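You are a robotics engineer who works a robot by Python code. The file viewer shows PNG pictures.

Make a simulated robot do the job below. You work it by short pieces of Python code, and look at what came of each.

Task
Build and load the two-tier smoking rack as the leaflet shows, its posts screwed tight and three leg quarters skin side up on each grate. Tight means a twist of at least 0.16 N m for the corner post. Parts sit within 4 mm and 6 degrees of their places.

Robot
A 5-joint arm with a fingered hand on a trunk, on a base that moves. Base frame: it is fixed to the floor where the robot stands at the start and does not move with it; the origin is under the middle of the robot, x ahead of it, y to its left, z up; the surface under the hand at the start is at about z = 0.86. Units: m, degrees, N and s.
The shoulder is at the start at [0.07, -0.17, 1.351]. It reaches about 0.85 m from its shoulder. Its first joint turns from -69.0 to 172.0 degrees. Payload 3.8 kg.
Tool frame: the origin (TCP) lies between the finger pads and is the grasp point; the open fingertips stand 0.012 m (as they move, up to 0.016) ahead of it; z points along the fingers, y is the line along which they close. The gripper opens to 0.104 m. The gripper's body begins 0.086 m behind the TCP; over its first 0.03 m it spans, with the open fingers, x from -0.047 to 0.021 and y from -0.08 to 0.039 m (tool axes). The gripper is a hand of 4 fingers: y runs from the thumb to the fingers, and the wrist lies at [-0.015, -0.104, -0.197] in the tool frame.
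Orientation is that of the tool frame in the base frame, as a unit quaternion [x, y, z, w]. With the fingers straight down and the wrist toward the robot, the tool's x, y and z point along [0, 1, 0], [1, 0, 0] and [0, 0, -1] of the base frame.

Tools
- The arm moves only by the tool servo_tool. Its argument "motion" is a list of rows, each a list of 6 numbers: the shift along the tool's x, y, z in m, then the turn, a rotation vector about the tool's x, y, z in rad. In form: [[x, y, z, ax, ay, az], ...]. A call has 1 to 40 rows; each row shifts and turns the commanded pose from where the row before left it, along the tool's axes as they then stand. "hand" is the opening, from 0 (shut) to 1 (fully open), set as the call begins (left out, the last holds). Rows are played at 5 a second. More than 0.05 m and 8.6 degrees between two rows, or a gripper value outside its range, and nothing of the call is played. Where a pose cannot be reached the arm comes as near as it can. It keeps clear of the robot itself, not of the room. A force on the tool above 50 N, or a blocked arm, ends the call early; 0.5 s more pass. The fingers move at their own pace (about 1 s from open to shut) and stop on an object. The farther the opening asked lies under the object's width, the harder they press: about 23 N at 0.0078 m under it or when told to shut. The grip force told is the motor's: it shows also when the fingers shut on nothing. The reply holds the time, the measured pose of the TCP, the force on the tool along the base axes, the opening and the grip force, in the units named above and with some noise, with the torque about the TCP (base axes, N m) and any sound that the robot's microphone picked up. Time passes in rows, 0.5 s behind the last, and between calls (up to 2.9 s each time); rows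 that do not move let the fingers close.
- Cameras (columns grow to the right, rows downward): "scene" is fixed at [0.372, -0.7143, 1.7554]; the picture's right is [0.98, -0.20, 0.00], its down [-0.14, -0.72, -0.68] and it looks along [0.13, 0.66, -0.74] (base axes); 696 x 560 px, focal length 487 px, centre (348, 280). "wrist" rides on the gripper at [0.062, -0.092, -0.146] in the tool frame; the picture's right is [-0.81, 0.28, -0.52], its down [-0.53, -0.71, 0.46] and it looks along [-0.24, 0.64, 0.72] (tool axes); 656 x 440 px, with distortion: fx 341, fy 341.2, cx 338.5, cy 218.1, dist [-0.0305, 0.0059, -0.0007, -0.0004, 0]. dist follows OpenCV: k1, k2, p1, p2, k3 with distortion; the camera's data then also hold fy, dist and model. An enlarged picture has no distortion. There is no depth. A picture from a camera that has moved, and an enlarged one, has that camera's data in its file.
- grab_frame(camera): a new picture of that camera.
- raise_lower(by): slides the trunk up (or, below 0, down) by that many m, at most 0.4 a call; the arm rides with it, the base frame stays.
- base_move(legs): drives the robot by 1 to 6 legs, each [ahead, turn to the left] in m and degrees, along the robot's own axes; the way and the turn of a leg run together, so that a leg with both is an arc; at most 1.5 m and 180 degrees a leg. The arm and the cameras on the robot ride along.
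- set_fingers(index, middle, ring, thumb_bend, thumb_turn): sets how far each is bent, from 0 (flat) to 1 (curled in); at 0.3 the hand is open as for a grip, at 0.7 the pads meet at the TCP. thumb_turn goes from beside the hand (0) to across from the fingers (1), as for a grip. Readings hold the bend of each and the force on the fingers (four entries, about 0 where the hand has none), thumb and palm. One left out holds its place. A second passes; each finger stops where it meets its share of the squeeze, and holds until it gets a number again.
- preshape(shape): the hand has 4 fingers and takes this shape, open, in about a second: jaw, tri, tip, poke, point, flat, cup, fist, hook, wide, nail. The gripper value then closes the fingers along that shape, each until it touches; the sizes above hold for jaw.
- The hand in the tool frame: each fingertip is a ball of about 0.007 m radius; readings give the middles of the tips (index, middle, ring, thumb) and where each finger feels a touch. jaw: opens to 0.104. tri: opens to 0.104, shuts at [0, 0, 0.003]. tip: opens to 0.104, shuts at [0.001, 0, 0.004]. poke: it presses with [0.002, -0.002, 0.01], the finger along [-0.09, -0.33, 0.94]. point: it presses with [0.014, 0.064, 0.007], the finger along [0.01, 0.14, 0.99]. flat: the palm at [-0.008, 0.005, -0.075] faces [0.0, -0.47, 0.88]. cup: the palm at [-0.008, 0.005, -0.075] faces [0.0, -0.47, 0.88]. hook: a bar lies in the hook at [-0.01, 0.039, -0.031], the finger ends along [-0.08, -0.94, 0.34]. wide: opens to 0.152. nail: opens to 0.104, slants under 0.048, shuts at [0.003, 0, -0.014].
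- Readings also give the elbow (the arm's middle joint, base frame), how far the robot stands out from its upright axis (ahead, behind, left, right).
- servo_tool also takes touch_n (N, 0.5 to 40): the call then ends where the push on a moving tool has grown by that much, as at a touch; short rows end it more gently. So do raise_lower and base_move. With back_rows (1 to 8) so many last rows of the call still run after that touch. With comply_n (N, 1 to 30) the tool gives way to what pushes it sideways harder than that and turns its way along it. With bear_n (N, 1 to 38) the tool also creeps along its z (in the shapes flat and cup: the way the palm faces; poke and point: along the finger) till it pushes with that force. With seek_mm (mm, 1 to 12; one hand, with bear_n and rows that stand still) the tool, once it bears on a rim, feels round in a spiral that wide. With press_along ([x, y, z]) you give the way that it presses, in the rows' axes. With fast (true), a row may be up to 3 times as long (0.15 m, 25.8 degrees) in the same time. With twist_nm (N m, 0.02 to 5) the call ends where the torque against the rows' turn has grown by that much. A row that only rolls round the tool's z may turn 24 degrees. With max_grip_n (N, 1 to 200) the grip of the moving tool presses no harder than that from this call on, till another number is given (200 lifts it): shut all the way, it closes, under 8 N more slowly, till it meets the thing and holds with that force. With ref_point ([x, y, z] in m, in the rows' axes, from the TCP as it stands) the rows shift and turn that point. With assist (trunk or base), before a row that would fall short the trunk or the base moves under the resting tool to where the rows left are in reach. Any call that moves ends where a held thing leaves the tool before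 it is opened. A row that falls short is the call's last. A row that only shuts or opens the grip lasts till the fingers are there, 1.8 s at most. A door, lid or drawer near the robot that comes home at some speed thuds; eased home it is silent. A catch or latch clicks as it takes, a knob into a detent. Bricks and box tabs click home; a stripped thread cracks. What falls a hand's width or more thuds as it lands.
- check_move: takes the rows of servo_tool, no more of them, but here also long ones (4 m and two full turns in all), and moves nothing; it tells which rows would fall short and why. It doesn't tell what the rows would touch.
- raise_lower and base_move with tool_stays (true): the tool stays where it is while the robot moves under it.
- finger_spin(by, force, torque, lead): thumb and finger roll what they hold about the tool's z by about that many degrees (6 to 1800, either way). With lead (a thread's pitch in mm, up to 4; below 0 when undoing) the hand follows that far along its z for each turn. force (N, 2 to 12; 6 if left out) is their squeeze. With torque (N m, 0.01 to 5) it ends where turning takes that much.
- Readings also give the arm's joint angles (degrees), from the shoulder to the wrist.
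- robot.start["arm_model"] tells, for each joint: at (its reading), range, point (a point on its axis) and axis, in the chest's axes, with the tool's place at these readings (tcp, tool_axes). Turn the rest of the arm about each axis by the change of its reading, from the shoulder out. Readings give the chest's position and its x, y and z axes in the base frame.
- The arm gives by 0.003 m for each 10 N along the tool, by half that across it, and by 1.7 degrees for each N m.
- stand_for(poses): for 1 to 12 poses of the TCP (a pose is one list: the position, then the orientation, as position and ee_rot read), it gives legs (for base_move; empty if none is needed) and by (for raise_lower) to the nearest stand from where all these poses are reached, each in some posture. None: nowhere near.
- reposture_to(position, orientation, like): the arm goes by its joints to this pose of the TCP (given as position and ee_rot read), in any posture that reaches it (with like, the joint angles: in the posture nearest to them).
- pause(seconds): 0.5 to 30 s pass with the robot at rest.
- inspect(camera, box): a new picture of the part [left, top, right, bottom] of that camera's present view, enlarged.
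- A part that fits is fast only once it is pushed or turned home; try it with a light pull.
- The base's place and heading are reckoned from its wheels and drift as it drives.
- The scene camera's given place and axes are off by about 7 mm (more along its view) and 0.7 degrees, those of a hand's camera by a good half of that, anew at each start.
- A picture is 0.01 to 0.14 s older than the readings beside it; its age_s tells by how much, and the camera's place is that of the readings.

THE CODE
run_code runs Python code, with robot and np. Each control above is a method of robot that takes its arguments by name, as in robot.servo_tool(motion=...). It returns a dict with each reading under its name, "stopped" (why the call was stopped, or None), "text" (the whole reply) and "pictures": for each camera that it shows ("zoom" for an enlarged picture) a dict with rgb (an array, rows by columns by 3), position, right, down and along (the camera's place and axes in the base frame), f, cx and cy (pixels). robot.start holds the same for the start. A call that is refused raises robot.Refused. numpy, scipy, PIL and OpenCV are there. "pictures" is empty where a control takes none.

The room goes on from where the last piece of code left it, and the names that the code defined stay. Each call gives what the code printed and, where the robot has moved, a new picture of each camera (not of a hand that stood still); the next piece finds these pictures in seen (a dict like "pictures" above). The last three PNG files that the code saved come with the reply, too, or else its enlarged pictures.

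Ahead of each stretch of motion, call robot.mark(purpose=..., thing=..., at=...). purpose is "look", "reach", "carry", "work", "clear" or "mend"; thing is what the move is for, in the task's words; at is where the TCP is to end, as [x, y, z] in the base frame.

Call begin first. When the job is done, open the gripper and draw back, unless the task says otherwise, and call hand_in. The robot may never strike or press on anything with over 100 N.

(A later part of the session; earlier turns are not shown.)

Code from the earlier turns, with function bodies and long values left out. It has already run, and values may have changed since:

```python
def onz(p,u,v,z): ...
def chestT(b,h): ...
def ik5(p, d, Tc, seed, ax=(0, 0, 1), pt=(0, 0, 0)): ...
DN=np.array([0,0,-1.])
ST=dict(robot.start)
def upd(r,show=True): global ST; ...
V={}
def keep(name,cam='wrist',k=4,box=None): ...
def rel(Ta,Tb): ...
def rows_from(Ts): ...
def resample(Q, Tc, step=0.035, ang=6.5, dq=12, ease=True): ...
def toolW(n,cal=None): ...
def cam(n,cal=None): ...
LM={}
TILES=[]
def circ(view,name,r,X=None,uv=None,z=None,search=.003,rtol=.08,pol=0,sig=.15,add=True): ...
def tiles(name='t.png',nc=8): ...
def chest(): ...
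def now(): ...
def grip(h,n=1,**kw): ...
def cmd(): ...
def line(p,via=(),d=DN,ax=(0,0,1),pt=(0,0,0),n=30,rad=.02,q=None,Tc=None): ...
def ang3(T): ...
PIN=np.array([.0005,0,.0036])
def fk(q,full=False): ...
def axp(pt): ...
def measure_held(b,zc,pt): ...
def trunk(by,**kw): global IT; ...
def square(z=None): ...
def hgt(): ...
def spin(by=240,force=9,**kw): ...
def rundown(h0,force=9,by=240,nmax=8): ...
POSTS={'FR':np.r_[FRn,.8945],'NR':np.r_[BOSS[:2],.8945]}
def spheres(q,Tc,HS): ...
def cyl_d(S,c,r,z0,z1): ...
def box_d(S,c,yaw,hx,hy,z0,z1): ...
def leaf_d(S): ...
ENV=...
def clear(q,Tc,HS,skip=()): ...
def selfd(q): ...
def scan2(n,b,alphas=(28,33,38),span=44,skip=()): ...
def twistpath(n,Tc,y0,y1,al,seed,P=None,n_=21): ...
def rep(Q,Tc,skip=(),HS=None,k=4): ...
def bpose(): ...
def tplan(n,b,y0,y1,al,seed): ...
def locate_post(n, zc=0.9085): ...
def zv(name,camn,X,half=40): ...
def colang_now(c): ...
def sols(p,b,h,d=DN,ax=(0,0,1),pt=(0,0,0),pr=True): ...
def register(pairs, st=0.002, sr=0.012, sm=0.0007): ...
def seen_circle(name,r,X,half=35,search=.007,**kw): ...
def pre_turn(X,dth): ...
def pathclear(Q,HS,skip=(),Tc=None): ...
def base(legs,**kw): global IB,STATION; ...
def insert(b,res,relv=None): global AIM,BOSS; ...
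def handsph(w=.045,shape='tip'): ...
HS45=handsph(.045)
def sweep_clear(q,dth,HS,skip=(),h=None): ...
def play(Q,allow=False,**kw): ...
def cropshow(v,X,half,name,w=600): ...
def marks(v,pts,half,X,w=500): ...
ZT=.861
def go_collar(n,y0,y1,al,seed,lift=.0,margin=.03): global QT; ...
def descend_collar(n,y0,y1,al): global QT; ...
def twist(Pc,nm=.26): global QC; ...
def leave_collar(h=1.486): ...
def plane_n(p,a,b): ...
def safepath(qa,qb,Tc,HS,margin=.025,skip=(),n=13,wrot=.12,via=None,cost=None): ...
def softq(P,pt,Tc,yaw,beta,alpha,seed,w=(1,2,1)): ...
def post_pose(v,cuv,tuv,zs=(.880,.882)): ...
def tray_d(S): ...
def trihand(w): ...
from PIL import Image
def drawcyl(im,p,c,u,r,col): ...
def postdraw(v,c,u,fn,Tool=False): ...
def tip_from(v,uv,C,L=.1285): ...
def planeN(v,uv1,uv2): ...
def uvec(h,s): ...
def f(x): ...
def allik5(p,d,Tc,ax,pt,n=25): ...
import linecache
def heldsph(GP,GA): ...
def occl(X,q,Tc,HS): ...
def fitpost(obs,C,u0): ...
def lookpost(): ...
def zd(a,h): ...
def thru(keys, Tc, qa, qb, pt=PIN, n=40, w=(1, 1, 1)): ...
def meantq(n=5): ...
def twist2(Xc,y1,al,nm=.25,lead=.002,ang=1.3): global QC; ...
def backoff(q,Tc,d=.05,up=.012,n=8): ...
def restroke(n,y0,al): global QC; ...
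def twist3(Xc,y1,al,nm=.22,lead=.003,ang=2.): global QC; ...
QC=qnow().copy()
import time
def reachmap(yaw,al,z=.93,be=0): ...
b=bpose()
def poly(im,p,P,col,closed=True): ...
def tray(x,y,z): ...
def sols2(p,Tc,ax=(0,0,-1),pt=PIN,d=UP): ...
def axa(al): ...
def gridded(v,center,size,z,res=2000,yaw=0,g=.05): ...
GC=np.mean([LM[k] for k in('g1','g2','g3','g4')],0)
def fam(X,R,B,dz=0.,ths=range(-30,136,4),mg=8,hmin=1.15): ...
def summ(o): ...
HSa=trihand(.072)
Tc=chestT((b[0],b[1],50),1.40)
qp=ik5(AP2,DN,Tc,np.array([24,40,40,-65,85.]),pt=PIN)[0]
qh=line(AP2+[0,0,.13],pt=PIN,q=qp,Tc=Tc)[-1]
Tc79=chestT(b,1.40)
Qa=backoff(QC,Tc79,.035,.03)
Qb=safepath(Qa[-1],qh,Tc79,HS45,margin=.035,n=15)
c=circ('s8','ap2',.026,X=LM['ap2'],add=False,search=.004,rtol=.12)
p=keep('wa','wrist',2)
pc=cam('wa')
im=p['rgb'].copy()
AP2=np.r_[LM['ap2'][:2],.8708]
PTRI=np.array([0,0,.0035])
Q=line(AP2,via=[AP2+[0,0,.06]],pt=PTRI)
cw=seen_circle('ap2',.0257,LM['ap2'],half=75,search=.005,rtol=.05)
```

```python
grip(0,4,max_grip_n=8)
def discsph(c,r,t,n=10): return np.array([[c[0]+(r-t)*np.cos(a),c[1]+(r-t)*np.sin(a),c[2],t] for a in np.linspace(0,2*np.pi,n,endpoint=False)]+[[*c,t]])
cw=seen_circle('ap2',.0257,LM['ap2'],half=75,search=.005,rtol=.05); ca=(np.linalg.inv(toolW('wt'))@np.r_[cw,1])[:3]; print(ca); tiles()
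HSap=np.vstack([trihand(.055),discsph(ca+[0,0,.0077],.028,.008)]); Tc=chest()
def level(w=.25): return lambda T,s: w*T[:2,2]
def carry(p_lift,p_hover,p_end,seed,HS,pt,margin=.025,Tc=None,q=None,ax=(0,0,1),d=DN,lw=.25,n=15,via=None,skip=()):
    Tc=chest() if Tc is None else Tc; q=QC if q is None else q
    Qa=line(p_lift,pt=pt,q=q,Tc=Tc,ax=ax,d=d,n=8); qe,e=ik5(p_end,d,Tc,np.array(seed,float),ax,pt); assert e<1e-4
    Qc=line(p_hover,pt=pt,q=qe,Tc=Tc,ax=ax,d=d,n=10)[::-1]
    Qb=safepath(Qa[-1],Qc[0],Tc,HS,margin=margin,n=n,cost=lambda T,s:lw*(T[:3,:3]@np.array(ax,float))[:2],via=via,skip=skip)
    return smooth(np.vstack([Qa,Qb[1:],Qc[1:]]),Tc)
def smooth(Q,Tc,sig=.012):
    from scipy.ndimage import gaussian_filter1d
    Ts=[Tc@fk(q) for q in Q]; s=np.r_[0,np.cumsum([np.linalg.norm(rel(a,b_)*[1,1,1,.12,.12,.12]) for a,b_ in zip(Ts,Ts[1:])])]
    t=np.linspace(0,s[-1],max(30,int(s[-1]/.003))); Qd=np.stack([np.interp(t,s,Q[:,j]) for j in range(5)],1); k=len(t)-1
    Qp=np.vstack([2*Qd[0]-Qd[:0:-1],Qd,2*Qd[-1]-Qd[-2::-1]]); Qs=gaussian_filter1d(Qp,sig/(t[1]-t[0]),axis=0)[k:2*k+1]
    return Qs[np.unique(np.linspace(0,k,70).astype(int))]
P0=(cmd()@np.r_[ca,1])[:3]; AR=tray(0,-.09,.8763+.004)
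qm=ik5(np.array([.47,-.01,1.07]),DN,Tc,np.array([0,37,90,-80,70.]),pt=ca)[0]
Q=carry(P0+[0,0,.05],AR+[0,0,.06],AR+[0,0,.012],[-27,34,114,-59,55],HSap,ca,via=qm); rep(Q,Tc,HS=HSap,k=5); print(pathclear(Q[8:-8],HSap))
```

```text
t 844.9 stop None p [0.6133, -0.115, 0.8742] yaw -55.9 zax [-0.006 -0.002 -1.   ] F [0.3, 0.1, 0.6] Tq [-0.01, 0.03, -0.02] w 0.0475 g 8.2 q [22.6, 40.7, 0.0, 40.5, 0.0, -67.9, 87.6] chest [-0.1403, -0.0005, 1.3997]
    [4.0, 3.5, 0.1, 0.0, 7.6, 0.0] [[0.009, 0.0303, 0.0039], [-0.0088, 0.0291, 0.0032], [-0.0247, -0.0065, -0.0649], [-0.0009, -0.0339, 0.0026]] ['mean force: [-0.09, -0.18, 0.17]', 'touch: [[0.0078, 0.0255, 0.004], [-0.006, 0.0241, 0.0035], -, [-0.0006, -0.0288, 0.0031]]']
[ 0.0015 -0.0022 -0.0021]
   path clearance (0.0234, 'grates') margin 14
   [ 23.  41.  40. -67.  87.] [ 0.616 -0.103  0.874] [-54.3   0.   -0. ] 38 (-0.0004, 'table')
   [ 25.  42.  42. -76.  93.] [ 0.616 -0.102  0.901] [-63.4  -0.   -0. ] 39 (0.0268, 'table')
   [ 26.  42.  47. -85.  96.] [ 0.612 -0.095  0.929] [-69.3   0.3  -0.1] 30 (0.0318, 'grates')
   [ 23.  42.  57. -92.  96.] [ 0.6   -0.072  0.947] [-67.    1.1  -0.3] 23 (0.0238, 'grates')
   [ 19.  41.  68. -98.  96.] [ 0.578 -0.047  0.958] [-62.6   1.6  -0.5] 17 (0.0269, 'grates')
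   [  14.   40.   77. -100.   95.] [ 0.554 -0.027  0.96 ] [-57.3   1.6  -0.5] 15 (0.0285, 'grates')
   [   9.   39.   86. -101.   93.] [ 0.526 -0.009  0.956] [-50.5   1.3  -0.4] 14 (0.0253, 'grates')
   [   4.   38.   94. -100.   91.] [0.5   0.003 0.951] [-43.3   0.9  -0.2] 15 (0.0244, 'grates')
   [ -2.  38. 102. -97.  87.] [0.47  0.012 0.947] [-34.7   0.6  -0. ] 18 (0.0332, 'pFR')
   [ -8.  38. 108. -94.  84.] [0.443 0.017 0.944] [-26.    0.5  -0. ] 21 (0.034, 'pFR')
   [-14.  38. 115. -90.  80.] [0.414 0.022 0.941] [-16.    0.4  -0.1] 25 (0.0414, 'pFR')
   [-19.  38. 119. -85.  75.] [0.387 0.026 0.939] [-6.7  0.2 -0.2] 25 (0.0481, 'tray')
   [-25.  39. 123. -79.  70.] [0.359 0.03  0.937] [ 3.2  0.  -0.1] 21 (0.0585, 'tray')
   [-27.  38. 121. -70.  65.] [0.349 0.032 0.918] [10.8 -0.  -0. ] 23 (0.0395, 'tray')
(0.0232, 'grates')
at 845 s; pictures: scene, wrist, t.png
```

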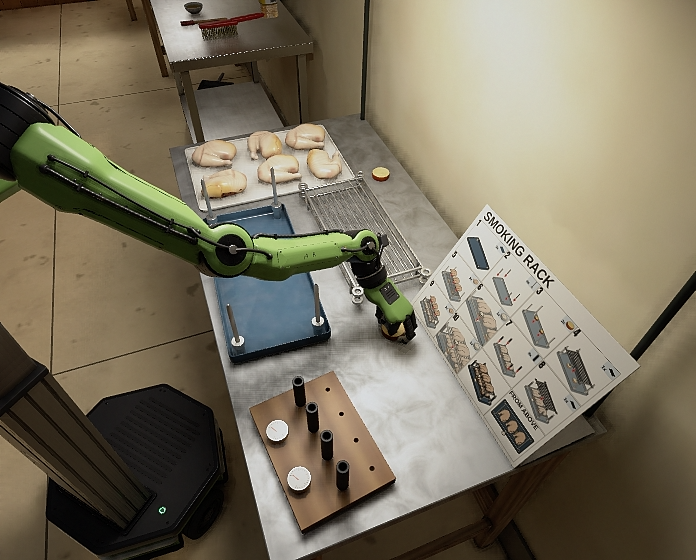

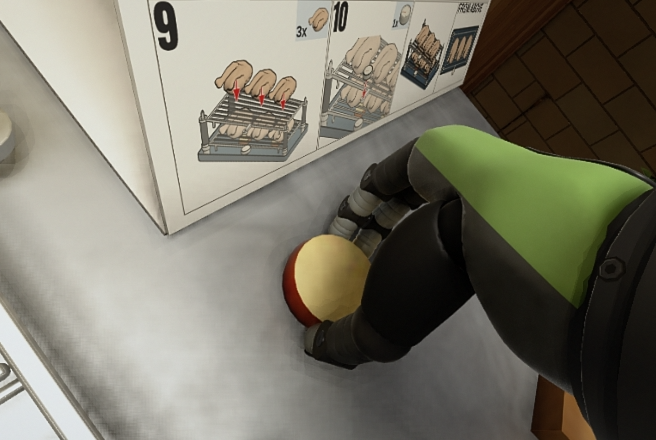

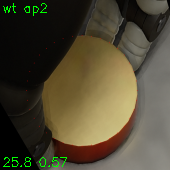

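```python
robot.mark(purpose='carry',thing='apple slice',at=[.347,.033,.878])
play(Q,step=.03,ang=6,free=False)
def meas_apple():
    X=(now()@np.r_[ca,1])[:3]; cw=seen_circle('ap2',.0257,X,half=75,search=.005,rtol=.05); ct=(np.linalg.inv(toolW('wt'))@np.r_[cw,1])[:3]
    zv('s8','scene',X); cs=circ('s8','ap2',.0257,X=X,add=False,search=.006,rtol=.05); tiles(); Image.fromarray(V['s8']['rgb']).save('a.png'); print('model',X,'in tool',ct,'scene',cs); return X,cs
X,cs=meas_apple(); print(AR)
```

```text
t 849.4 stop None p [0.3505, 0.025, 0.8913] yaw 15.0 zax [-0.001 -0.004 -1.   ] F [-0.3, -0.2, -1.5] Tq [0.0, 0.0, 0.02] w 0.047 g 8.3 q [-27.2, 35.2, 0.0, 115.9, 0.0, -62.5, 58.5] chest [-0.1403, -0.0004, 1.3997]
   rows 20 now [0.3492 0.034  0.8902] err [-2.1 -1.  -0.  -2.7  2.5 -3.6] ['touch: [[0.0073, 0.0256, 0.004], [-0.0058, 0.0254, 0.0038], -, [0.0011, -0.0286, 0.0033]]']
model [0.3467 0.0349 0.8923] in tool [ 0.0023 -0.002  -0.0022] scene [0.3469 0.0348 0.8923]
[0.3463 0.0326 0.8803]
at 849 s; pictures: scene, wrist, t.png, a.png
```

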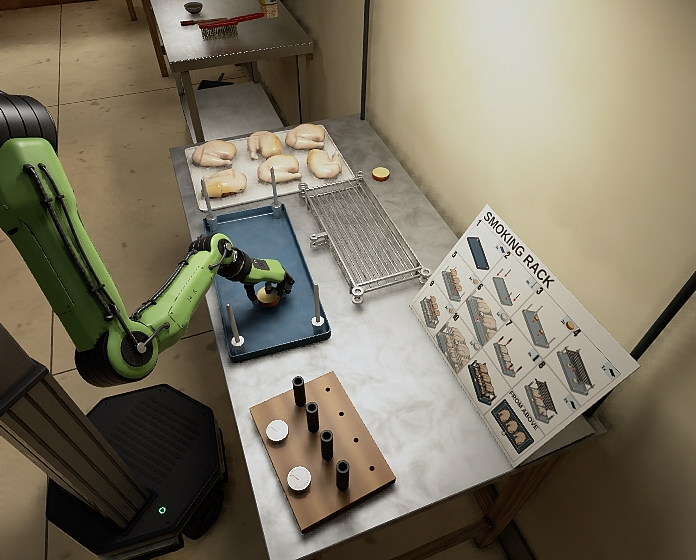

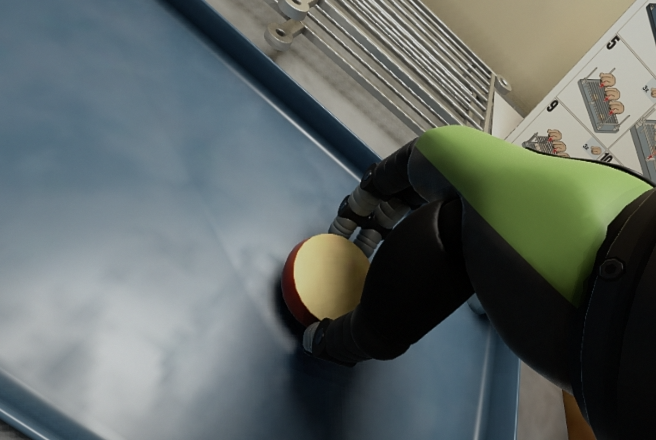

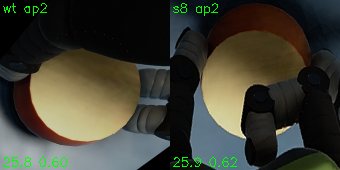

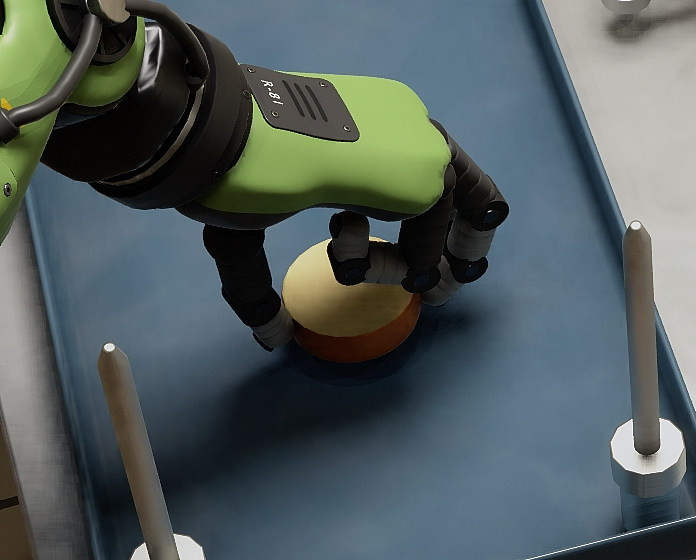

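```python
aim=AR+[-.0005,-.0015,-.003]
r=play(line(aim,via=[aim+[0,0,.008]],pt=ca,rad=.002),step=.004,ease=False,touch_n=2.5,free=False)
X,cs=meas_apple(); print(cs-AR)
```

```text
t 850.9 stop stopped in row 4: the force on the tool changed by as much as was asked; the commanded pose now lies on the row's line, as far along as the tool got p [0.3477, 0.0236, 0.879] yaw 16.6 zax [-0.002 -0.003 -1.   ] F [0.2, 0.1, 0.0] Tq [-0.04, 0.0, 0.02] w 0.047 g 8.2 q [-27.7, 34.6, 0.0, 113.8, 0.0, -59.2, 56.7] chest [-0.1404, -0.0006, 1.3996]
   rows 4 now [0.3478 0.031  0.8784] err [-0.8  0.3  3.2 -4.1  4.3 -9.9] ['touch: [[0.0083, 0.0259, 0.0039], [-0.0073, 0.025, 0.004], -, [0.0011, -0.0283, 0.0037]]', "stopped in row 4: the force on the tool changed by as much as was asked; the commanded pose now lies on the row's line, as far along as the tool got"]
model [0.3453 0.0319 0.8805] in tool [ 0.002  -0.0018 -0.0021] scene [0.3463 0.0329 0.8805]
[-0.      0.0002  0.0002]
at 851 s; pictures: scene, wrist, t.png, a.png
```

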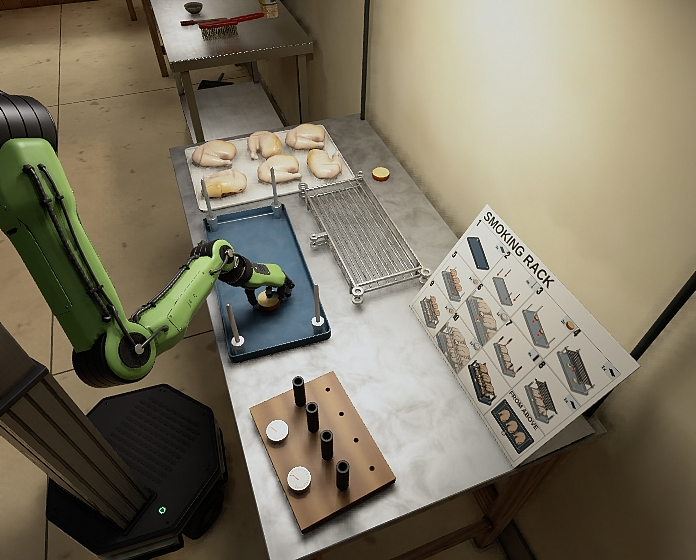

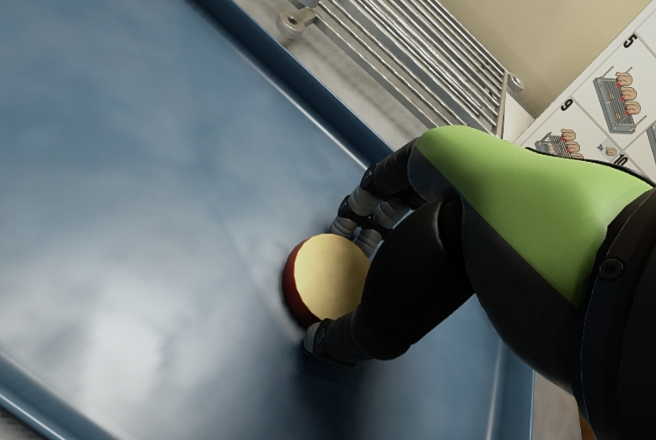

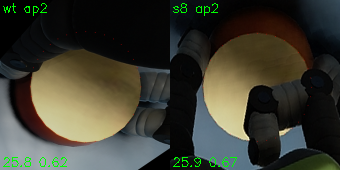

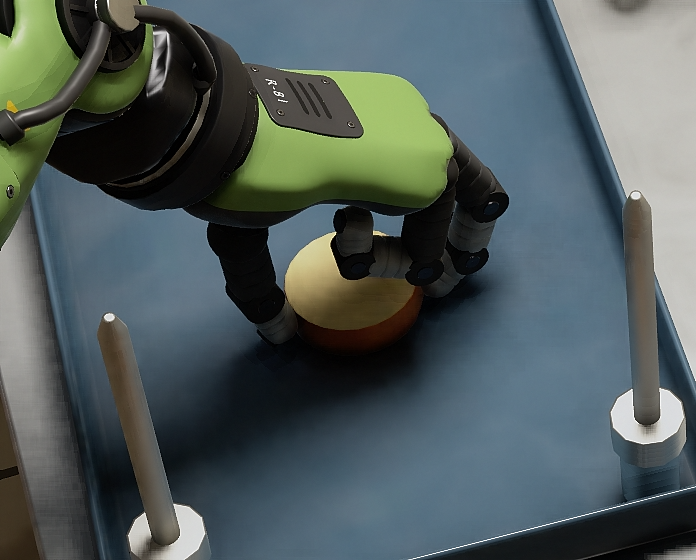

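```python
ENV['ap2']=lambda S:cyl_d(S,tray(0,-.09,0),.029,.86,.881)
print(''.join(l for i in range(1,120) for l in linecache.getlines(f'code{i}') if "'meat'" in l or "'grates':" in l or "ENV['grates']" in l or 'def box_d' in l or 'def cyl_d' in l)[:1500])
AP1=np.r_[LM['ap1'][:2],.8708]; AL=tray(0,.09,.8745); t0=time.time()
for B in[(-.06,.27),(-.09,.27)]:
  for th in(0,15,30,45,60,75,90):
    for h in(1.42,1.34,1.26,1.2):
        Tc=chestT((B[0],B[1],th),h)
        s1=[(q,clear(q,Tc,HSa,('table','tray'))) for q in sols2(AP1,Tc,pt=PTRI)]; s1=[s for s in s1 if s[1][0]>.005]
        if not s1: continue
        s2=[(q,clear(q,Tc,HSa,('table','tray'))) for q in sols2(AL,Tc,pt=PTRI)]; s2=[s for s in s2 if s[1][0]>.01]
        print(B,th,h,[(q.round(0).astype(int).tolist(),round(ang3(Tc@fk(q))[0]),c) for q,c in s1],'||',[(q.round(0).astype(int).tolist(),round(ang3(Tc@fk(q))[0]),c) for q,c in s2])
print(time.time()-t0)
```

```text
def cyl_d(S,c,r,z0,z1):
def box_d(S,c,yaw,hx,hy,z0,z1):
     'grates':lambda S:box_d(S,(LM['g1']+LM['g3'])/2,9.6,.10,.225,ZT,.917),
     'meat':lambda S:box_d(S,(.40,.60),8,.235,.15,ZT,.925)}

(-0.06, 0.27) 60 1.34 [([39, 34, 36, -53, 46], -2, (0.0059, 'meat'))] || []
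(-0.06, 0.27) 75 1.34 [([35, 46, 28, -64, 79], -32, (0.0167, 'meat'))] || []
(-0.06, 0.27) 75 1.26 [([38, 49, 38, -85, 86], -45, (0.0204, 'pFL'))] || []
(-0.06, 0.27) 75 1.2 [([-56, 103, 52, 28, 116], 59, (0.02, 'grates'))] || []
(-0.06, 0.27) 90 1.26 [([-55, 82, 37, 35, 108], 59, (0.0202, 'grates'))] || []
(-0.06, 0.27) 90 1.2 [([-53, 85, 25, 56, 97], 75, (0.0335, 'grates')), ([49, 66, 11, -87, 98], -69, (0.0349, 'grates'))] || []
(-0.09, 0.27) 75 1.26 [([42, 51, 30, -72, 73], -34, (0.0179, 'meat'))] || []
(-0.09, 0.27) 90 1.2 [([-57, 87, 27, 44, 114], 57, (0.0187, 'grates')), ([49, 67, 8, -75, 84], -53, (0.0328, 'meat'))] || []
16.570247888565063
at 851 s; pictures: none, as the robot has not moved
```

```python
ENV['meat']=lambda S:box_d(S,(.397,.585),8.5,.235,.15,ZT,.925)
S2=np.array([-.135,.236]); th2=26.4; S2a=S2+.135*np.array([np.cos(np.radians(th2)),np.sin(np.radians(th2))]); print(S2a)
sd=np.array([20,0,80,-60,0.])
for h in(1.40,1.37,1.34):
    print('h',h)
    Tc=chestT((*S2a,th2),h)
    for X in(AP1,AP1+[0,0,.18]): q,e=ik5(X,DN,Tc,sd,pt=PTRI); print('  ap1',q.round(0),round(e,4),clear(q,Tc,HSa,('table',)))
    Tc=chestT((*S2,th2),h)
    for X in(AL,AL+[0,0,.18]): q,e=ik5(X,DN,Tc,sd,pt=PTRI); print('  AL',q.round(0),round(e,4),round(ang3(Tc@fk(q))[0]),clear(q,Tc,HSa,('table','tray')))
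    for th in(10.5,11.5,12.5):
        Tc=chestT((*S2,th),h); q,e=ik5(np.r_[GC[:2],.905],DN,Tc,sd); print('  G',th,q.round(0),round(e,4),round(ang3(Tc@fk(q))[0],1))
    Tc=chestT((*S2,6.8),h)
    for z in(1.07,.905): q,e=ik5(tray(0,0,z),DN,Tc,sd); print('  P',q.round(0),round(e,4),round(ang3(Tc@fk(q))[0],1))
```

```text
[-0.0141  0.296 ]
h 1.4
  ap1 [ 54.   1.  11. -26.   1.] 0.031 (-0.0144, 'grates')
  ap1 [ 53.   1.  50. -66.   1.] 0.0 (0.1245, 'meat')
  AL [-15.  11. 112. -61.  18.] 0.0 15 (0.0391, 'pNL')
  AL [  -2.   15.  140. -104.   25.] 0.0 6 (0.1093, 'pFL')
  G 10.5 [ 50.   1.  26. -38.   1.] 0.0 9.6
  G 11.5 [ 48.   1.  29. -40.   2.] 0.0 9.1
  G 12.5 [ 46.   2.  32. -41.   3.] 0.0 8.6
  P [   8.    3.  133. -103.    4.] 0.0 3.0
  P [ -5.   2. 110. -68.   3.] 0.0 4.2
h 1.37
  ap1 [ 57.   1.  11. -30.   1.] 0.0173 (-0.0093, 'grates')
  ap1 [ 54.   1.  54. -71.   1.] 0.0 (0.1067, 'pFL')
  AL [-15.  12. 118. -68.  20.] 0.0 14 (0.0372, 'pNL')
  AL [   3.   15.  143. -112.   25.] 0.0 5 (0.1102, 'pFL')
  G 10.5 [ 46.   1.  39. -48.   1.] 0.0 9.6
  G 11.5 [ 45.   2.  41. -49.   2.] 0.0 9.0
  G 12.5 [ 44.   2.  43. -50.   3.] 0.0 8.4
  P [  12.    3.  135. -110.    4.] 0.0 2.8
  P [ -4.   2. 115. -74.   4.] 0.0 4.0
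h 1.34
  ap1 [ 60.   1.  11. -33.   1.] 0.005 (-0.0016, 'grates')
  ap1 [ 56.   1.  56. -75.   1.] 0.0 (0.0854, 'pFL')
  AL [-14.  13. 123. -74.  21.] 0.0 12 (0.035, 'pNL')
  AL [   9.   15.  146. -120.   25.] 0.0 4 (0.111, 'pFL')
  G 10.5 [ 45.   1.  48. -55.   1.] 0.0 9.6
  G 11.5 [ 44.   2.  49. -56.   2.] 0.0 8.9
  G 12.5 [ 43.   3.  51. -57.   3.] 0.0 8.2
  P [  17.    3.  137. -117.    4.] 0.0 2.6
  P [ -3.   2. 120. -80.   4.] 0.0 3.8
at 851 s; pictures: none, as the robot has not moved
```

```python
S2=np.array([-.135,.222]); S2a=S2+.15*np.array([np.cos(np.radians(th2)),np.sin(np.radians(th2))]); h2=1.32
def legs_to(B,th,b=None,back=False):
    b=bpose() if b is None else b; d=np.array(B)-b[:2]; a=np.degrees(np.arctan2(d[1],d[0])); L=np.linalg.norm(d)
    if back: a=(a+360)%360-180; L=-L
    return [[0,float((a-b[2])/1.019)],[float(L),0],[0,float((th-a)/1.019)]]
def drive_clear(q,legs,HS,h=None,b=None,skip=()):
    b=np.array(bpose() if b is None else b,float); h=h or chest()[2,3]; out=[]
    for L,a in legs:
        for s in range(12):
            b[2]+=a*1.019/24; b[:2]+=L/12*np.array([np.cos(np.radians(b[2])),np.sin(np.radians(b[2]))]); b[2]+=a*1.019/24; out.append(clear(q,chestT(b,h),HS,skip))
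    return min(out),b.round(3)
Tc=chestT((*S2a,th2),h2); qp=ik5(AP1,DN,Tc,sd,pt=PTRI)[0]; qh=ik5(AP1+[-.07,-.035,.17],DN,Tc,sd,pt=PTRI)[0]; print(qp.round(0),qh.round(0))
L=legs_to(S2a,th2); print(L,drive_clear(qh,L,HSa,h=1.40),drive_clear(qh,L,HSa,h=h2))
Tc=chest(); Qa=line(cmd()[:3,3]+[0,0,.06],n=8); Qb=safepath(Qa[-1],qh,Tc,HSa,margin=.035); Q=smooth(np.vstack([Qa,Qb[1:]]),Tc,.02); rep(Q,Tc,HS=HSa,k=7)
```

```text
[ 52.   0.  32. -47.   0.] [ 41.   0.  88. -92.   0.]
[[0, 13.368948208647582], [0.3216225631181658, 0], [0, -37.12624340885922]] ((0.0734, 'pNL'), array([-0.001,  0.289, 26.4  ])) ((-0.0057, 'pNL'), array([-0.001,  0.289, 26.4  ]))
   path clearance (0.0343, 'pFL') margin 19
   [-28.  35. 114. -59.  57.] [0.348 0.03  0.878] [17.8  0.   0. ] 30 (0.0025, 'tray')
   [-27.  38. 122. -72.  65.] [0.349 0.033 0.922] [10.1  0.   0. ] 22 (0.0317, 'ap2')
   [-21.  35. 125. -80.  62.] [0.355 0.061 0.952] [8.7 0.7 0.6] 19 (0.06, 'ap2')
   [-13.  30. 125. -83.  53.] [0.363 0.106 0.973] [12.7  1.7  1.4] 19 (0.0728, 'pNR')
   [ -5.  24. 123. -86.  43.] [0.371 0.151 0.995] [17.   2.3  2. ] 21 (0.0671, 'pNR')
   [  4.  19. 120. -89.  35.] [0.379 0.195 1.017] [21.6  2.5  2.3] 24 (0.0651, 'pNR')
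   [ 12.  14. 116. -91.  27.] [0.386 0.24  1.039] [26.6  2.2  2.4] 24 (0.0639, 'pFL')
   [ 19.  10. 111. -93.  19.] [0.39  0.282 1.06 ] [31.9  1.7  2.3] 22 (0.0351, 'pFL')
   [ 27.   6. 104. -94.  12.] [0.394 0.326 1.082] [37.9  1.   1.8] 21 (0.0489, 'pFL')
   [ 35.   3.  96. -93.   6.] [0.398 0.371 1.104] [44.3  0.4  1. ] 22 (0.0672, 'pFL')
at 851 s; pictures: none, as the robot has not moved
```

```python
robot.mark(purpose='clear',thing='apple slice',at=[.35,.033,.94])
grip(.66,1); Q[0]=QC
robot.mark(purpose='reach',thing='apple slice',at=(AP1+[0,0,.004]).tolist())
play(Q,hand=.68)
zv('s8','scene',AR); cs=circ('s8','ap2',.0257,X=AR,add=False,search=.006,rtol=.05); print(cs-AR)
base(legs_to(S2a,th2)); tiles()
```

```text
t 852.2 stop None p [0.3478, 0.0234, 0.8788] yaw 16.6 zax [-0.002 -0.003 -1.   ] F [-0.5, 0.0, -0.8] Tq [-0.02, 0.0, -0.01] w 0.0706 g 0.0 q [-27.7, 34.7, 0.0, 113.7, 0.0, -59.1, 56.8] chest [-0.1404, -0.0005, 1.3997]
    [0.0, 0.0, 0.0, 0.0, 0.0, 0.0] [[0.0088, 0.0411, 0.0043], [-0.0098, 0.0428, 0.0034], [-0.0246, -0.0075, -0.0564], [0.0007, -0.0418, 0.0026]] ['mean force: [-0.1, 0.09, 0.46]']
t 855.7 stop None p [0.4073, 0.401, 1.1233] yaw 49.1 zax [ 0.002 -0.001 -1.   ] F [-0.6, 0.4, -0.4] Tq [0.0, 0.02, 0.01] w 0.072 g 0.1 q [41.5, 0.3, 0.0, 87.4, 0.0, -92.0, 0.4] chest [-0.1405, -0.0006, 1.3997]
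   rows 15 now [0.4001 0.4099 1.1229] err [ 1.4 -1.6 -1.1 -1.5 -0.3 -4.7] []
[-0.0003  0.0003  0.    ]
t 860.6 stop None p [0.6685, 0.4466, 1.123] yaw 26.1 zax [-0.001 -0.002 -1.   ] F [0.1, -0.5, -0.6] Tq [0.0, 0.01, 0.0] w 0.072 g 0.1 q [41.6, 0.3, 0.0, 87.4, 0.0, -92.1, 0.3] chest [0.0069, 0.2916, 1.3995]
   base [ 0.0017  0.2937 27.0663] []
at 861 s; pictures: scene, wrist, t.png
```

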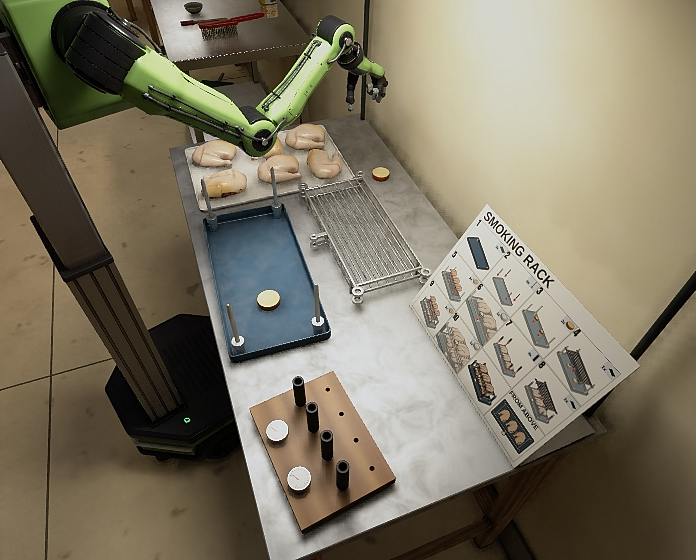

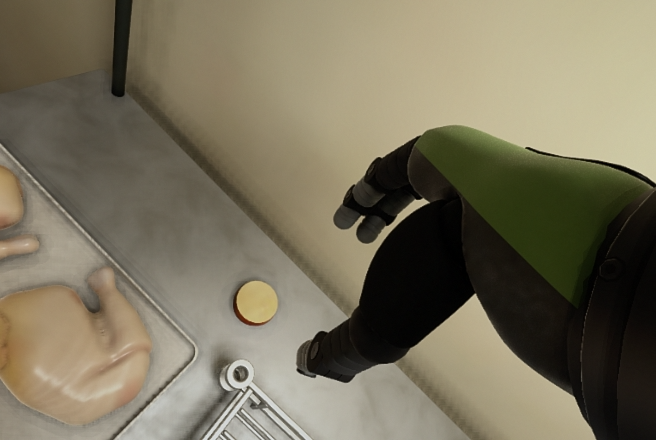

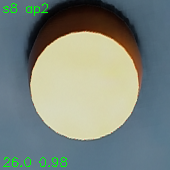

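```python
TILES.clear()
c1_=seen_circle('ap1',.0257,LM['ap1'],half=45,search=.016,rtol=.06); c2_=seen_circle('g2',.0125,LM['g2'],half=40,search=.012,rtol=.1); print(c1_,LM['ap1'],c2_,LM['g2']); tiles()
p=keep('w17','wrist',3); Image.fromarray(np.clip((p['rgb']/255.)**.7*255,0,255).astype(np.uint8)).resize((1400,int(1400*p['rgb'].shape[0]/p['rgb'].shape[1]))).save('a.png'); print(p['rgb'].shape)
print([ (k,LM[k]) for k in LM if k[0]=='g'])
```

```text
[0.7298 0.4766 0.8763] [0.7288 0.4773 0.8763] [0.6539 0.4288 0.9162] [0.6529 0.43   0.9162]
(1392, 2040, 3)
[('g1', array([0.4798, 0.4005, 0.9162])), ('g2', array([0.6529, 0.43  , 0.9162])), ('g3', array([0.7234, 0.0161, 0.9162])), ('g4', array([ 0.5503, -0.0134,  0.9162])), ('gt', array([0.4787, 0.1876, 0.9162]))]
at 861 s; pictures: t.png, a.png
```

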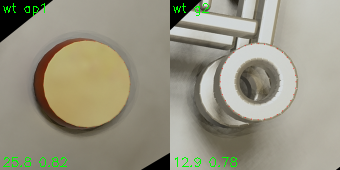

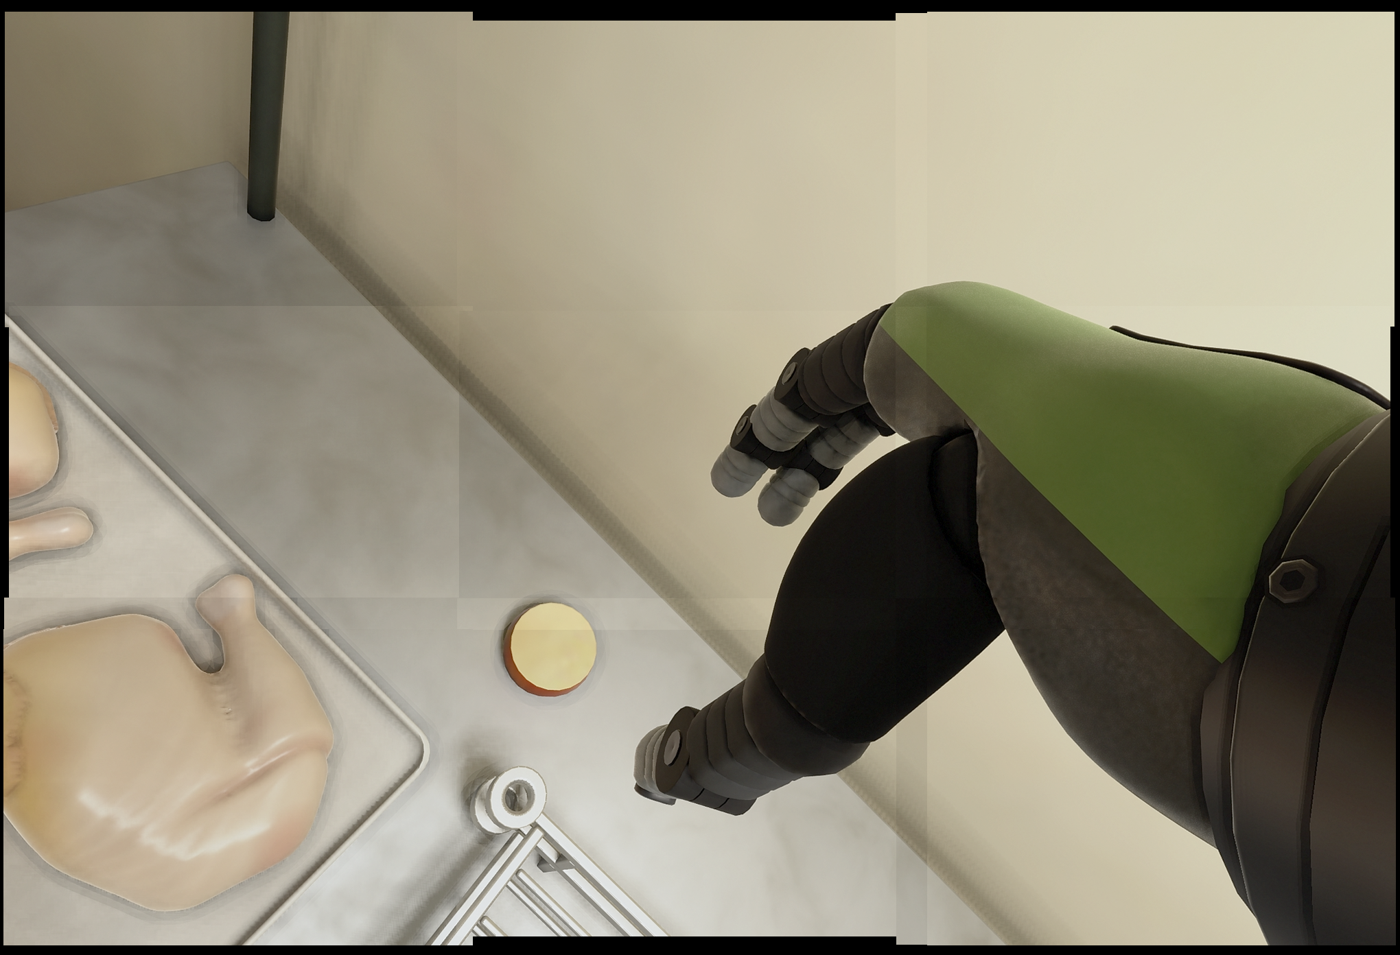

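```python
register([(LM['ap1'],c1_),(LM['g2'],c2_)])
k=2040/1400; W_=[onz(cam('w17'),u*k,v*k,.861) for u,v in((300,235),(600,540),(990,935))]; print(W_, onz(cam('w17'),261*k,212*k,.861))
nw=np.array([np.cos(np.radians(9.7)),np.sin(np.radians(9.7))]); dw=np.mean([w[:2]@nw for w in W_]); print([w[:2]@nw for w in W_],LM['ap1'][:2]@nw)
ENV['wall']=lambda S:dw-S[:,:2]@nw-S[:,3]
Tc=chestT(bpose(),h2); Q=line(AP1,via=[AP1+[0,0,.08]],pt=PTRI,Tc=Tc,rad=.05); rep(Q,Tc,HS=HSa,skip=('table',),k=4)
```

```text
registered [-0.78  0.17  0.06] res [array([0. , 0.3]), array([ 0.1, -0.3])] base [ 0.0009  0.2939 27.127 ]
[array([0.76  , 0.8003, 0.861 ]), array([0.8068, 0.5193, 0.861 ]), array([0.8719, 0.133 , 0.861 ])] [0.7472 0.8227 0.861 ]
[np.float64(0.8839882117312857), np.float64(0.8827192015224387), np.float64(0.8818404870701136)] 0.798838462926211
   [ 41.   0.  88. -92.   0.] [0.659 0.456 1.044] [26.8 -0.   0. ] 23 (0.0201, 'pFL')
   [ 42.   0.  82. -87.   1.] [0.675 0.461 1.023] [26.3 -0.   0. ] 23 (0.0209, 'pFL')
   [ 43.   1.  75. -81.   1.] [0.691 0.466 1.003] [25.9 -0.   0. ] 24 (0.0224, 'pFL')
   [ 45.   1.  67. -75.   1.] [0.707 0.47  0.982] [25.6 -0.   0. ] 24 (0.0254, 'pFL')
   [ 47.   1.  59. -69.   1.] [0.72  0.474 0.959] [25.4 -0.   0. ] 24 (0.0237, 'wall')
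   [ 48.   1.  52. -63.   1.] [0.727 0.477 0.934] [25.3  0.   0. ] 24 (0.0161, 'wall')
   [ 48.   1.  46. -57.   1.] [0.729 0.477 0.907] [25.3  0.   0. ] 24 (0.0096, 'grates')
   [ 49.   1.  39. -51.   1.] [0.729 0.477 0.881] [25.3  0.   0. ] 24 (0.0033, 'grates')
at 861 s; pictures: none, as the robot has not moved
```

```python
HSa=trihand(.067); trunk(1.328-chest()[2,3]); Tc=chest()
Q=line(AP1+[0,0,.05],via=[AP1+[0,0,.10]],pt=PTRI,rad=.04); print(pathclear(Q,HSa))
play(Q,hand=.63,free=False)
cw=seen_circle('ap1',.0257,LM['ap1'],half=70,search=.005,rtol=.05); print(cw,LM['ap1'],now()[:3,3],cmd()[:3,3]); tiles()
```

```text
t 862.1 stop None p [0.6694, 0.4478, 1.0531] yaw 26.1 zax [-0.001 -0.002 -1.   ] F [0.4, 0.0, 0.0] Tq [-0.05, -0.02, 0.02] w 0.072 g 0.1 q [41.6, 0.3, 0.0, 87.5, 0.0, -92.2, 0.3] chest [0.0082, 0.2924, 1.3282]
   trunk []
(0.0144, 'wall')
t 863.7 stop None p [0.7365, 0.4665, 0.9246] yaw 24.7 zax [-0.001 -0.002 -1.   ] F [0.1, 0.7, 1.1] Tq [0.01, -0.01, 0.0] w 0.0678 g 0.1 q [47.6, 1.3, 0.0, 48.4, 0.0, -59.1, 1.2] chest [0.0085, 0.2924, 1.3282]
   rows 6 now [0.73   0.4761 0.9243] err [ 1.5 -0.5 -0.  -1.2  2.7  0.5] []
[0.7295 0.4779 0.8763] [0.7288 0.4773 0.8763] [0.73   0.4761 0.9243] [0.7289 0.4773 0.9242]
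at 864 s; pictures: scene, wrist, t.png
```

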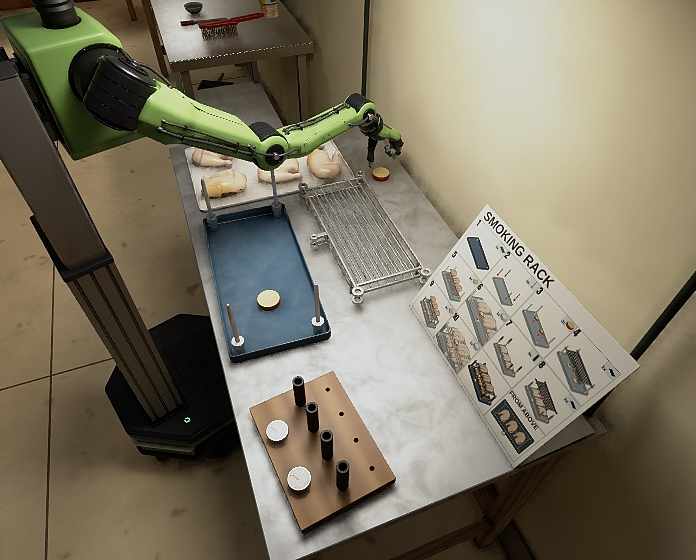

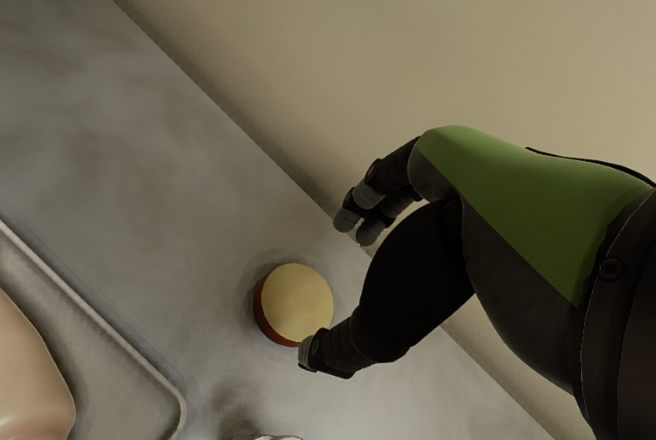

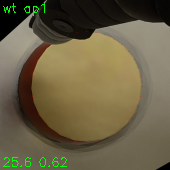

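```python
Q=line(AP1+[.0002,.0012,0],pt=PTRI); play(Q,step=.018,free=False,hold=1)
assert abs(ST['force'][2])<4
grip(0,4,max_grip_n=8)
cw=seen_circle('ap1',.0257,LM['ap1'],half=75,search=.005,rtol=.05); ca=(np.linalg.inv(toolW('wt'))@np.r_[cw,1])[:3]; print(ca); tiles()
HSap=np.vstack([trihand(.055),discsph(ca+[0,0,.0077],.028,.008)])
P0=(cmd()@np.r_[ca,1])[:3]; b=bpose(); hd=np.array([np.cos(np.radians(b[2])),np.sin(np.radians(b[2])),0])
Q=line(P0-hd*.12+[0,0,.15],via=[P0+[0,0,.09]],pt=ca,rad=.04); rep(Q,chest(),HS=HSap,k=4)
d=(np.array(b[:2])-S2)@hd[:2]; print(d,drive_clear(Q[-1],[[-d,0]],HSap),drive_clear(Q[-1],[[-d,0]],HSap,h=1.395))
```

```text
t 864.8 stop None p [0.7375, 0.4688, 0.8743] yaw 24.8 zax [ 0.001  0.002 -1.   ] F [-1.4, 0.2, -0.2] Tq [0.02, 0.05, 0.0] w 0.0678 g 0.2 q [49.2, 1.1, 0.0, 35.2, 0.0, -47.4, 1.2] chest [0.0086, 0.2924, 1.3282]
   rows 5 now [0.7294 0.4779 0.8747] err [ 0.6 -0.1  0.4  0.4 -0.2 -1.4] []
t 866.6 stop None p [0.7374, 0.4687, 0.8741] yaw 24.8 zax [ 0.001  0.002 -1.   ] F [0.1, -0.1, 0.6] Tq [-0.01, 0.03, -0.05] w 0.0465 g 8.6 q [49.2, 1.1, 0.0, 35.2, 0.0, -47.3, 1.2] chest [0.0086, 0.2924, 1.3282]
    [4.5, 4.4, 0.1, 0.0, 8.5, 0.0] [[0.0098, 0.0289, 0.0041], [-0.0084, 0.0288, 0.0034], [-0.0253, -0.0063, -0.0613], [-0.0003, -0.0349, 0.0036]] ['mean force: [-0.01, -0.06, -0.02]', 'touch: [[0.0076, 0.0238, 0.0038], [-0.0072, 0.0237, 0.0042], -, [0.0004, -0.0303, 0.0033]]']
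[-0.0009 -0.0024 -0.0012]
   [ 49.   1.  35. -47.   1.] [0.729 0.478 0.874] [25.5 -0.   0. ] 24 (-0.0013, 'table')
   [ 48.   1.  44. -55.   1.] [0.729 0.478 0.904] [25.4 -0.   0. ] 24 (0.0175, 'grates')
   [ 47.   1.  51. -61.   1.] [0.729 0.478 0.934] [25.3 -0.   0. ] 24 (0.0199, 'wall')
   [ 46.   1.  60. -68.   1.] [0.719 0.473 0.961] [25.2 -0.   0. ] 24 (0.0297, 'wall')
   [ 42.   1.  71. -76.   2.] [0.699 0.463 0.981] [25.1 -0.   0. ] 24 (0.026, 'pFL')
   [ 38.   1.  81. -82.   2.] [0.676 0.451 0.994] [24.9  0.   0. ] 24 (0.0197, 'pFL')
   [ 35.   1.  90. -88.   2.] [0.652 0.439 1.008] [24.7  0.   0. ] 24 (0.0198, 'pFL')
   [ 32.   2.  98. -93.   2.] [0.628 0.427 1.021] [24.5  0.  -0. ] 22 (0.0242, 'pFL')
0.1554640340292789 ((0.0308, 'pFL'), array([-0.136,  0.224, 27.158])) ((0.0684, 'pFL'), array([-0.136,  0.224, 27.158]))
at 867 s; pictures: scene, wrist, t.png
```

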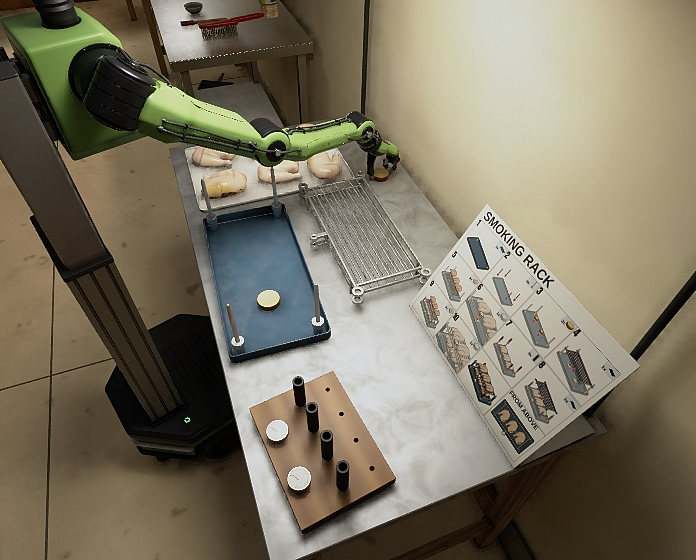

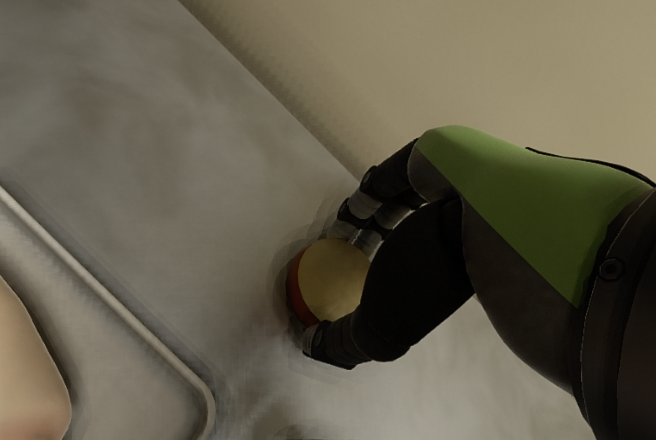

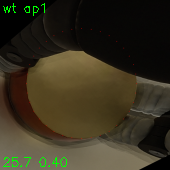

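```python
def selfok(Qs):
    Tc=chest(); Qr=resample(np.vstack([[QC],Qs]),Tc,.12,20,ease=False); return robot.check_move(motion=rows_from([Tc@fk(q) for q in Qr]))['text'][:200]
b2=(-.136,.224,27.158); Tc=chestT(b2,1.42); AL=tray(0,.09,.8803)
qe=ik5(AL,DN,Tc,sd,pt=ca)[0]; print(qe.round(0),selfok(np.linspace(QC,qe,20)),drive_clear(QC,[[-d,0]],HSap,h=1.42))
assert selfok(np.linspace(QC,qe,20)).startswith('every')
robot.mark(purpose='carry',thing='apple slice',at=[.325,.211,.878])
trunk(1.42-chest()[2,3]); assert ST['width']>.04
base([[-float(d),0]]); assert ST['width']>.04
TILES.clear(); prs=[]
for n in('g1','g2'):
    try: c=seen_circle(n,.0129,LM[n],half=40,search=.008,rtol=.08); print(n,c-LM[n]); prs.append((LM[n],c))
    except Exception as e: print(e)
tiles()
```

```text
[-14.  10. 108. -58.  16.] every row is in reach
fingertips at the last pose, as now bent (base frame): [[0.497, 0.293, 0.783], [0.502, 0.275, 0.783], [0.471, 0.25, 0.848], [0.438, 0.266, 0.784]] ((0.0284, 'meat'), array([-0.136,  0.224, 27.158]))
t 868.3 stop None p [0.7374, 0.4662, 0.9658] yaw 24.8 zax [ 0.001  0.002 -1.   ] F [-0.1, 0.4, -0.6] Tq [0.01, 0.04, 0.0] w 0.0465 g 7.4 q [49.1, 1.1, 0.0, 35.3, 0.0, -47.4, 1.2] chest [0.0081, 0.2928, 1.4201]
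   trunk ['touch: [[0.007, 0.0238, 0.0038], [-0.0071, 0.0233, 0.0042], -, [-0.0001, -0.0297, 0.0028]]']
t 869.8 stop None p [0.602, 0.3995, 0.9629] yaw 24.8 zax [ 0.  0. -1.] F [0.3, 0.5, -1.3] Tq [-0.01, 0.02, -0.05] w 0.0465 g 8.0 q [49.1, 1.1, 0.0, 35.4, 0.0, -47.4, 1.2] chest [-0.1236, 0.2263, 1.4199]
   base [-0.1289  0.2272 27.1578] ['touch: [[0.0072, 0.0238, 0.0042], [-0.0069, 0.0234, 0.0039], -, [-0.0003, -0.0298, 0.0029]]']
g1 [0.0048 0.0014 0.    ]
g2 [ 0.0075 -0.0004  0.    ]
at 870 s; pictures: scene, wrist, t.png
```

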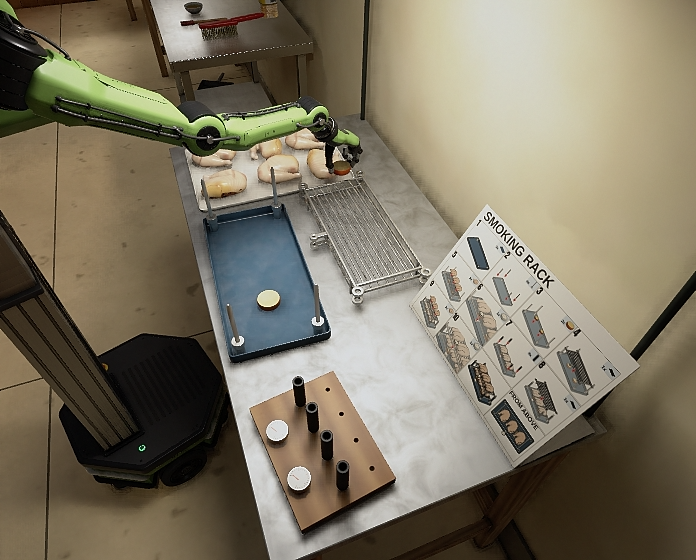

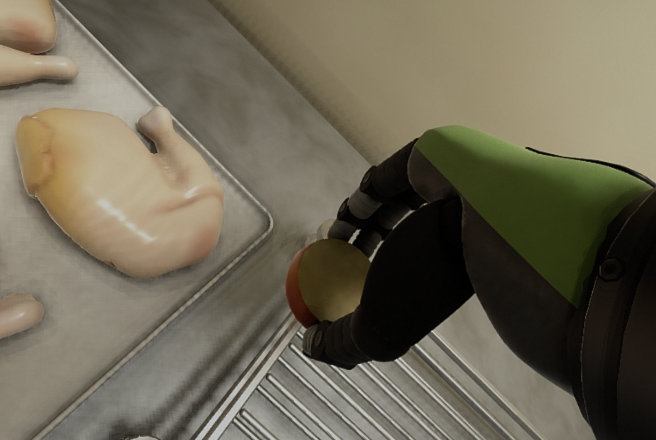

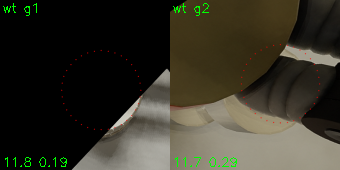

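```python
keep('w18','wrist',4,[0,0,330,380]); TILES.clear()
X=(now()@np.r_[ca,1])[:3]; zv('s8','scene',X); cs=circ('s8','ap2',.0257,X=X,add=False,search=.008,rtol=.05); print(X,cs); tiles()
Tc=chest(); P0=(cmd()@np.r_[ca,1])[:3]
qm=ik5(np.array([.48,.25,.99]),DN,Tc,sd,pt=ca)[0]
Q=carry(P0+[-.004,-.004,.005],AL+[0.005,0,.055],AL+[0,0,.012],qe,HSap,ca,via=qm,margin=.035); rep(Q,Tc,HS=HSap,k=6); print(pathclear(Q[:-8],HSap))
```

```text
[0.595  0.4079 0.9656] [0.5912 0.4068 0.9656]
   path clearance (0.0338, 'grates') margin 24
   [ 49.   1.  35. -47.   1.] [0.596 0.41  0.964] [25.5 -0.2  0. ] 24 (0.0322, 'grates')
   [ 41.   2.  52. -55.   2.] [0.577 0.391 0.966] [24.1 -0.1  0.1] 25 (0.0349, 'grates')
   [ 33.   3.  65. -62.   4.] [0.551 0.369 0.967] [22.7 -0.1  0. ] 26 (0.0352, 'grates')
   [ 27.   4.  76. -66.   5.] [0.526 0.347 0.968] [21.3 -0.   0. ] 27 (0.0365, 'grates')
   [ 21.   5.  85. -69.   7.] [0.5   0.326 0.968] [19.8  0.1 -0. ] 28 (0.0368, 'grates')
   [ 15.   6.  93. -72.   9.] [0.474 0.305 0.966] [18.4  0.1 -0. ] 29 (0.0348, 'grates')
   [ 10.   7. 100. -73.  11.] [0.447 0.286 0.962] [17.2  0.1  0. ] 30 (0.0338, 'grates')
   [  4.   8. 105. -73.  13.] [0.419 0.269 0.955] [16.3  0.1  0. ] 31 (0.0411, 'grates')
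   [ -1.   9. 110. -72.  14.] [0.394 0.253 0.948] [15.7  0.1  0. ] 32 (0.0468, 'tray')
   [ -7.  10. 114. -71.  16.] [0.367 0.235 0.941] [15.2  0.  -0. ] 30 (0.0475, 'tray')
   [-12.  11. 117. -69.  18.] [0.34  0.218 0.934] [14.9  0.  -0. ] 27 (0.0513, 'pNL')
   [-15.  11. 115. -64.  18.] [0.329 0.213 0.909] [15.8 -0.   0. ] 29 (0.0296, 'tray')
(0.0322, 'grates')
at 870 s; pictures: t.png
```

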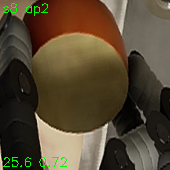

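```python
register([(cs,X)],st=.004,sr=.004); Tc=chest(); P0=(cmd()@np.r_[ca,1])[:3]
Q=carry(P0+[-.004,-.004,.005],AL+[0.005,0,.055],AL+[0,0,.012],qe,HSap,ca,via=qm,margin=.035)
play(Q,step=.03,free=False)
X,cs=meas_apple(); print(cs-AL)
```

```text
registered [-3.77 -1.04 -0.  ] res [array([0.1, 0. ])] base [-0.1327  0.2261 27.1537]
   path clearance (0.0342, 'grates') margin 24
t 873.0 stop None p [0.3322, 0.2049, 0.8925] yaw 15.7 zax [ 0.004  0.002 -1.   ] F [0.0, -0.5, -0.8] Tq [-0.03, -0.02, 0.0] w 0.0462 g 7.5 q [-15.1, 10.5, 0.0, 111.1, 0.0, -59.6, 16.9] chest [-0.1276, 0.2241, 1.4205]
   rows 14 now [0.3234 0.2097 0.8926] err [ 2.1  4.3  1.6  6.3 -0.6 -1. ] ['touch: [[0.0083, 0.024, 0.0037], [-0.0073, 0.0239, 0.0043], -, [0.0003, -0.0303, 0.0031]]']
model [0.3213 0.2081 0.8939] in tool [-0.0006 -0.0028 -0.0014] scene [0.3225 0.21   0.8939]
[-0.0024 -0.0014  0.0136]
at 873 s; pictures: scene, wrist, t.png, a.png
```

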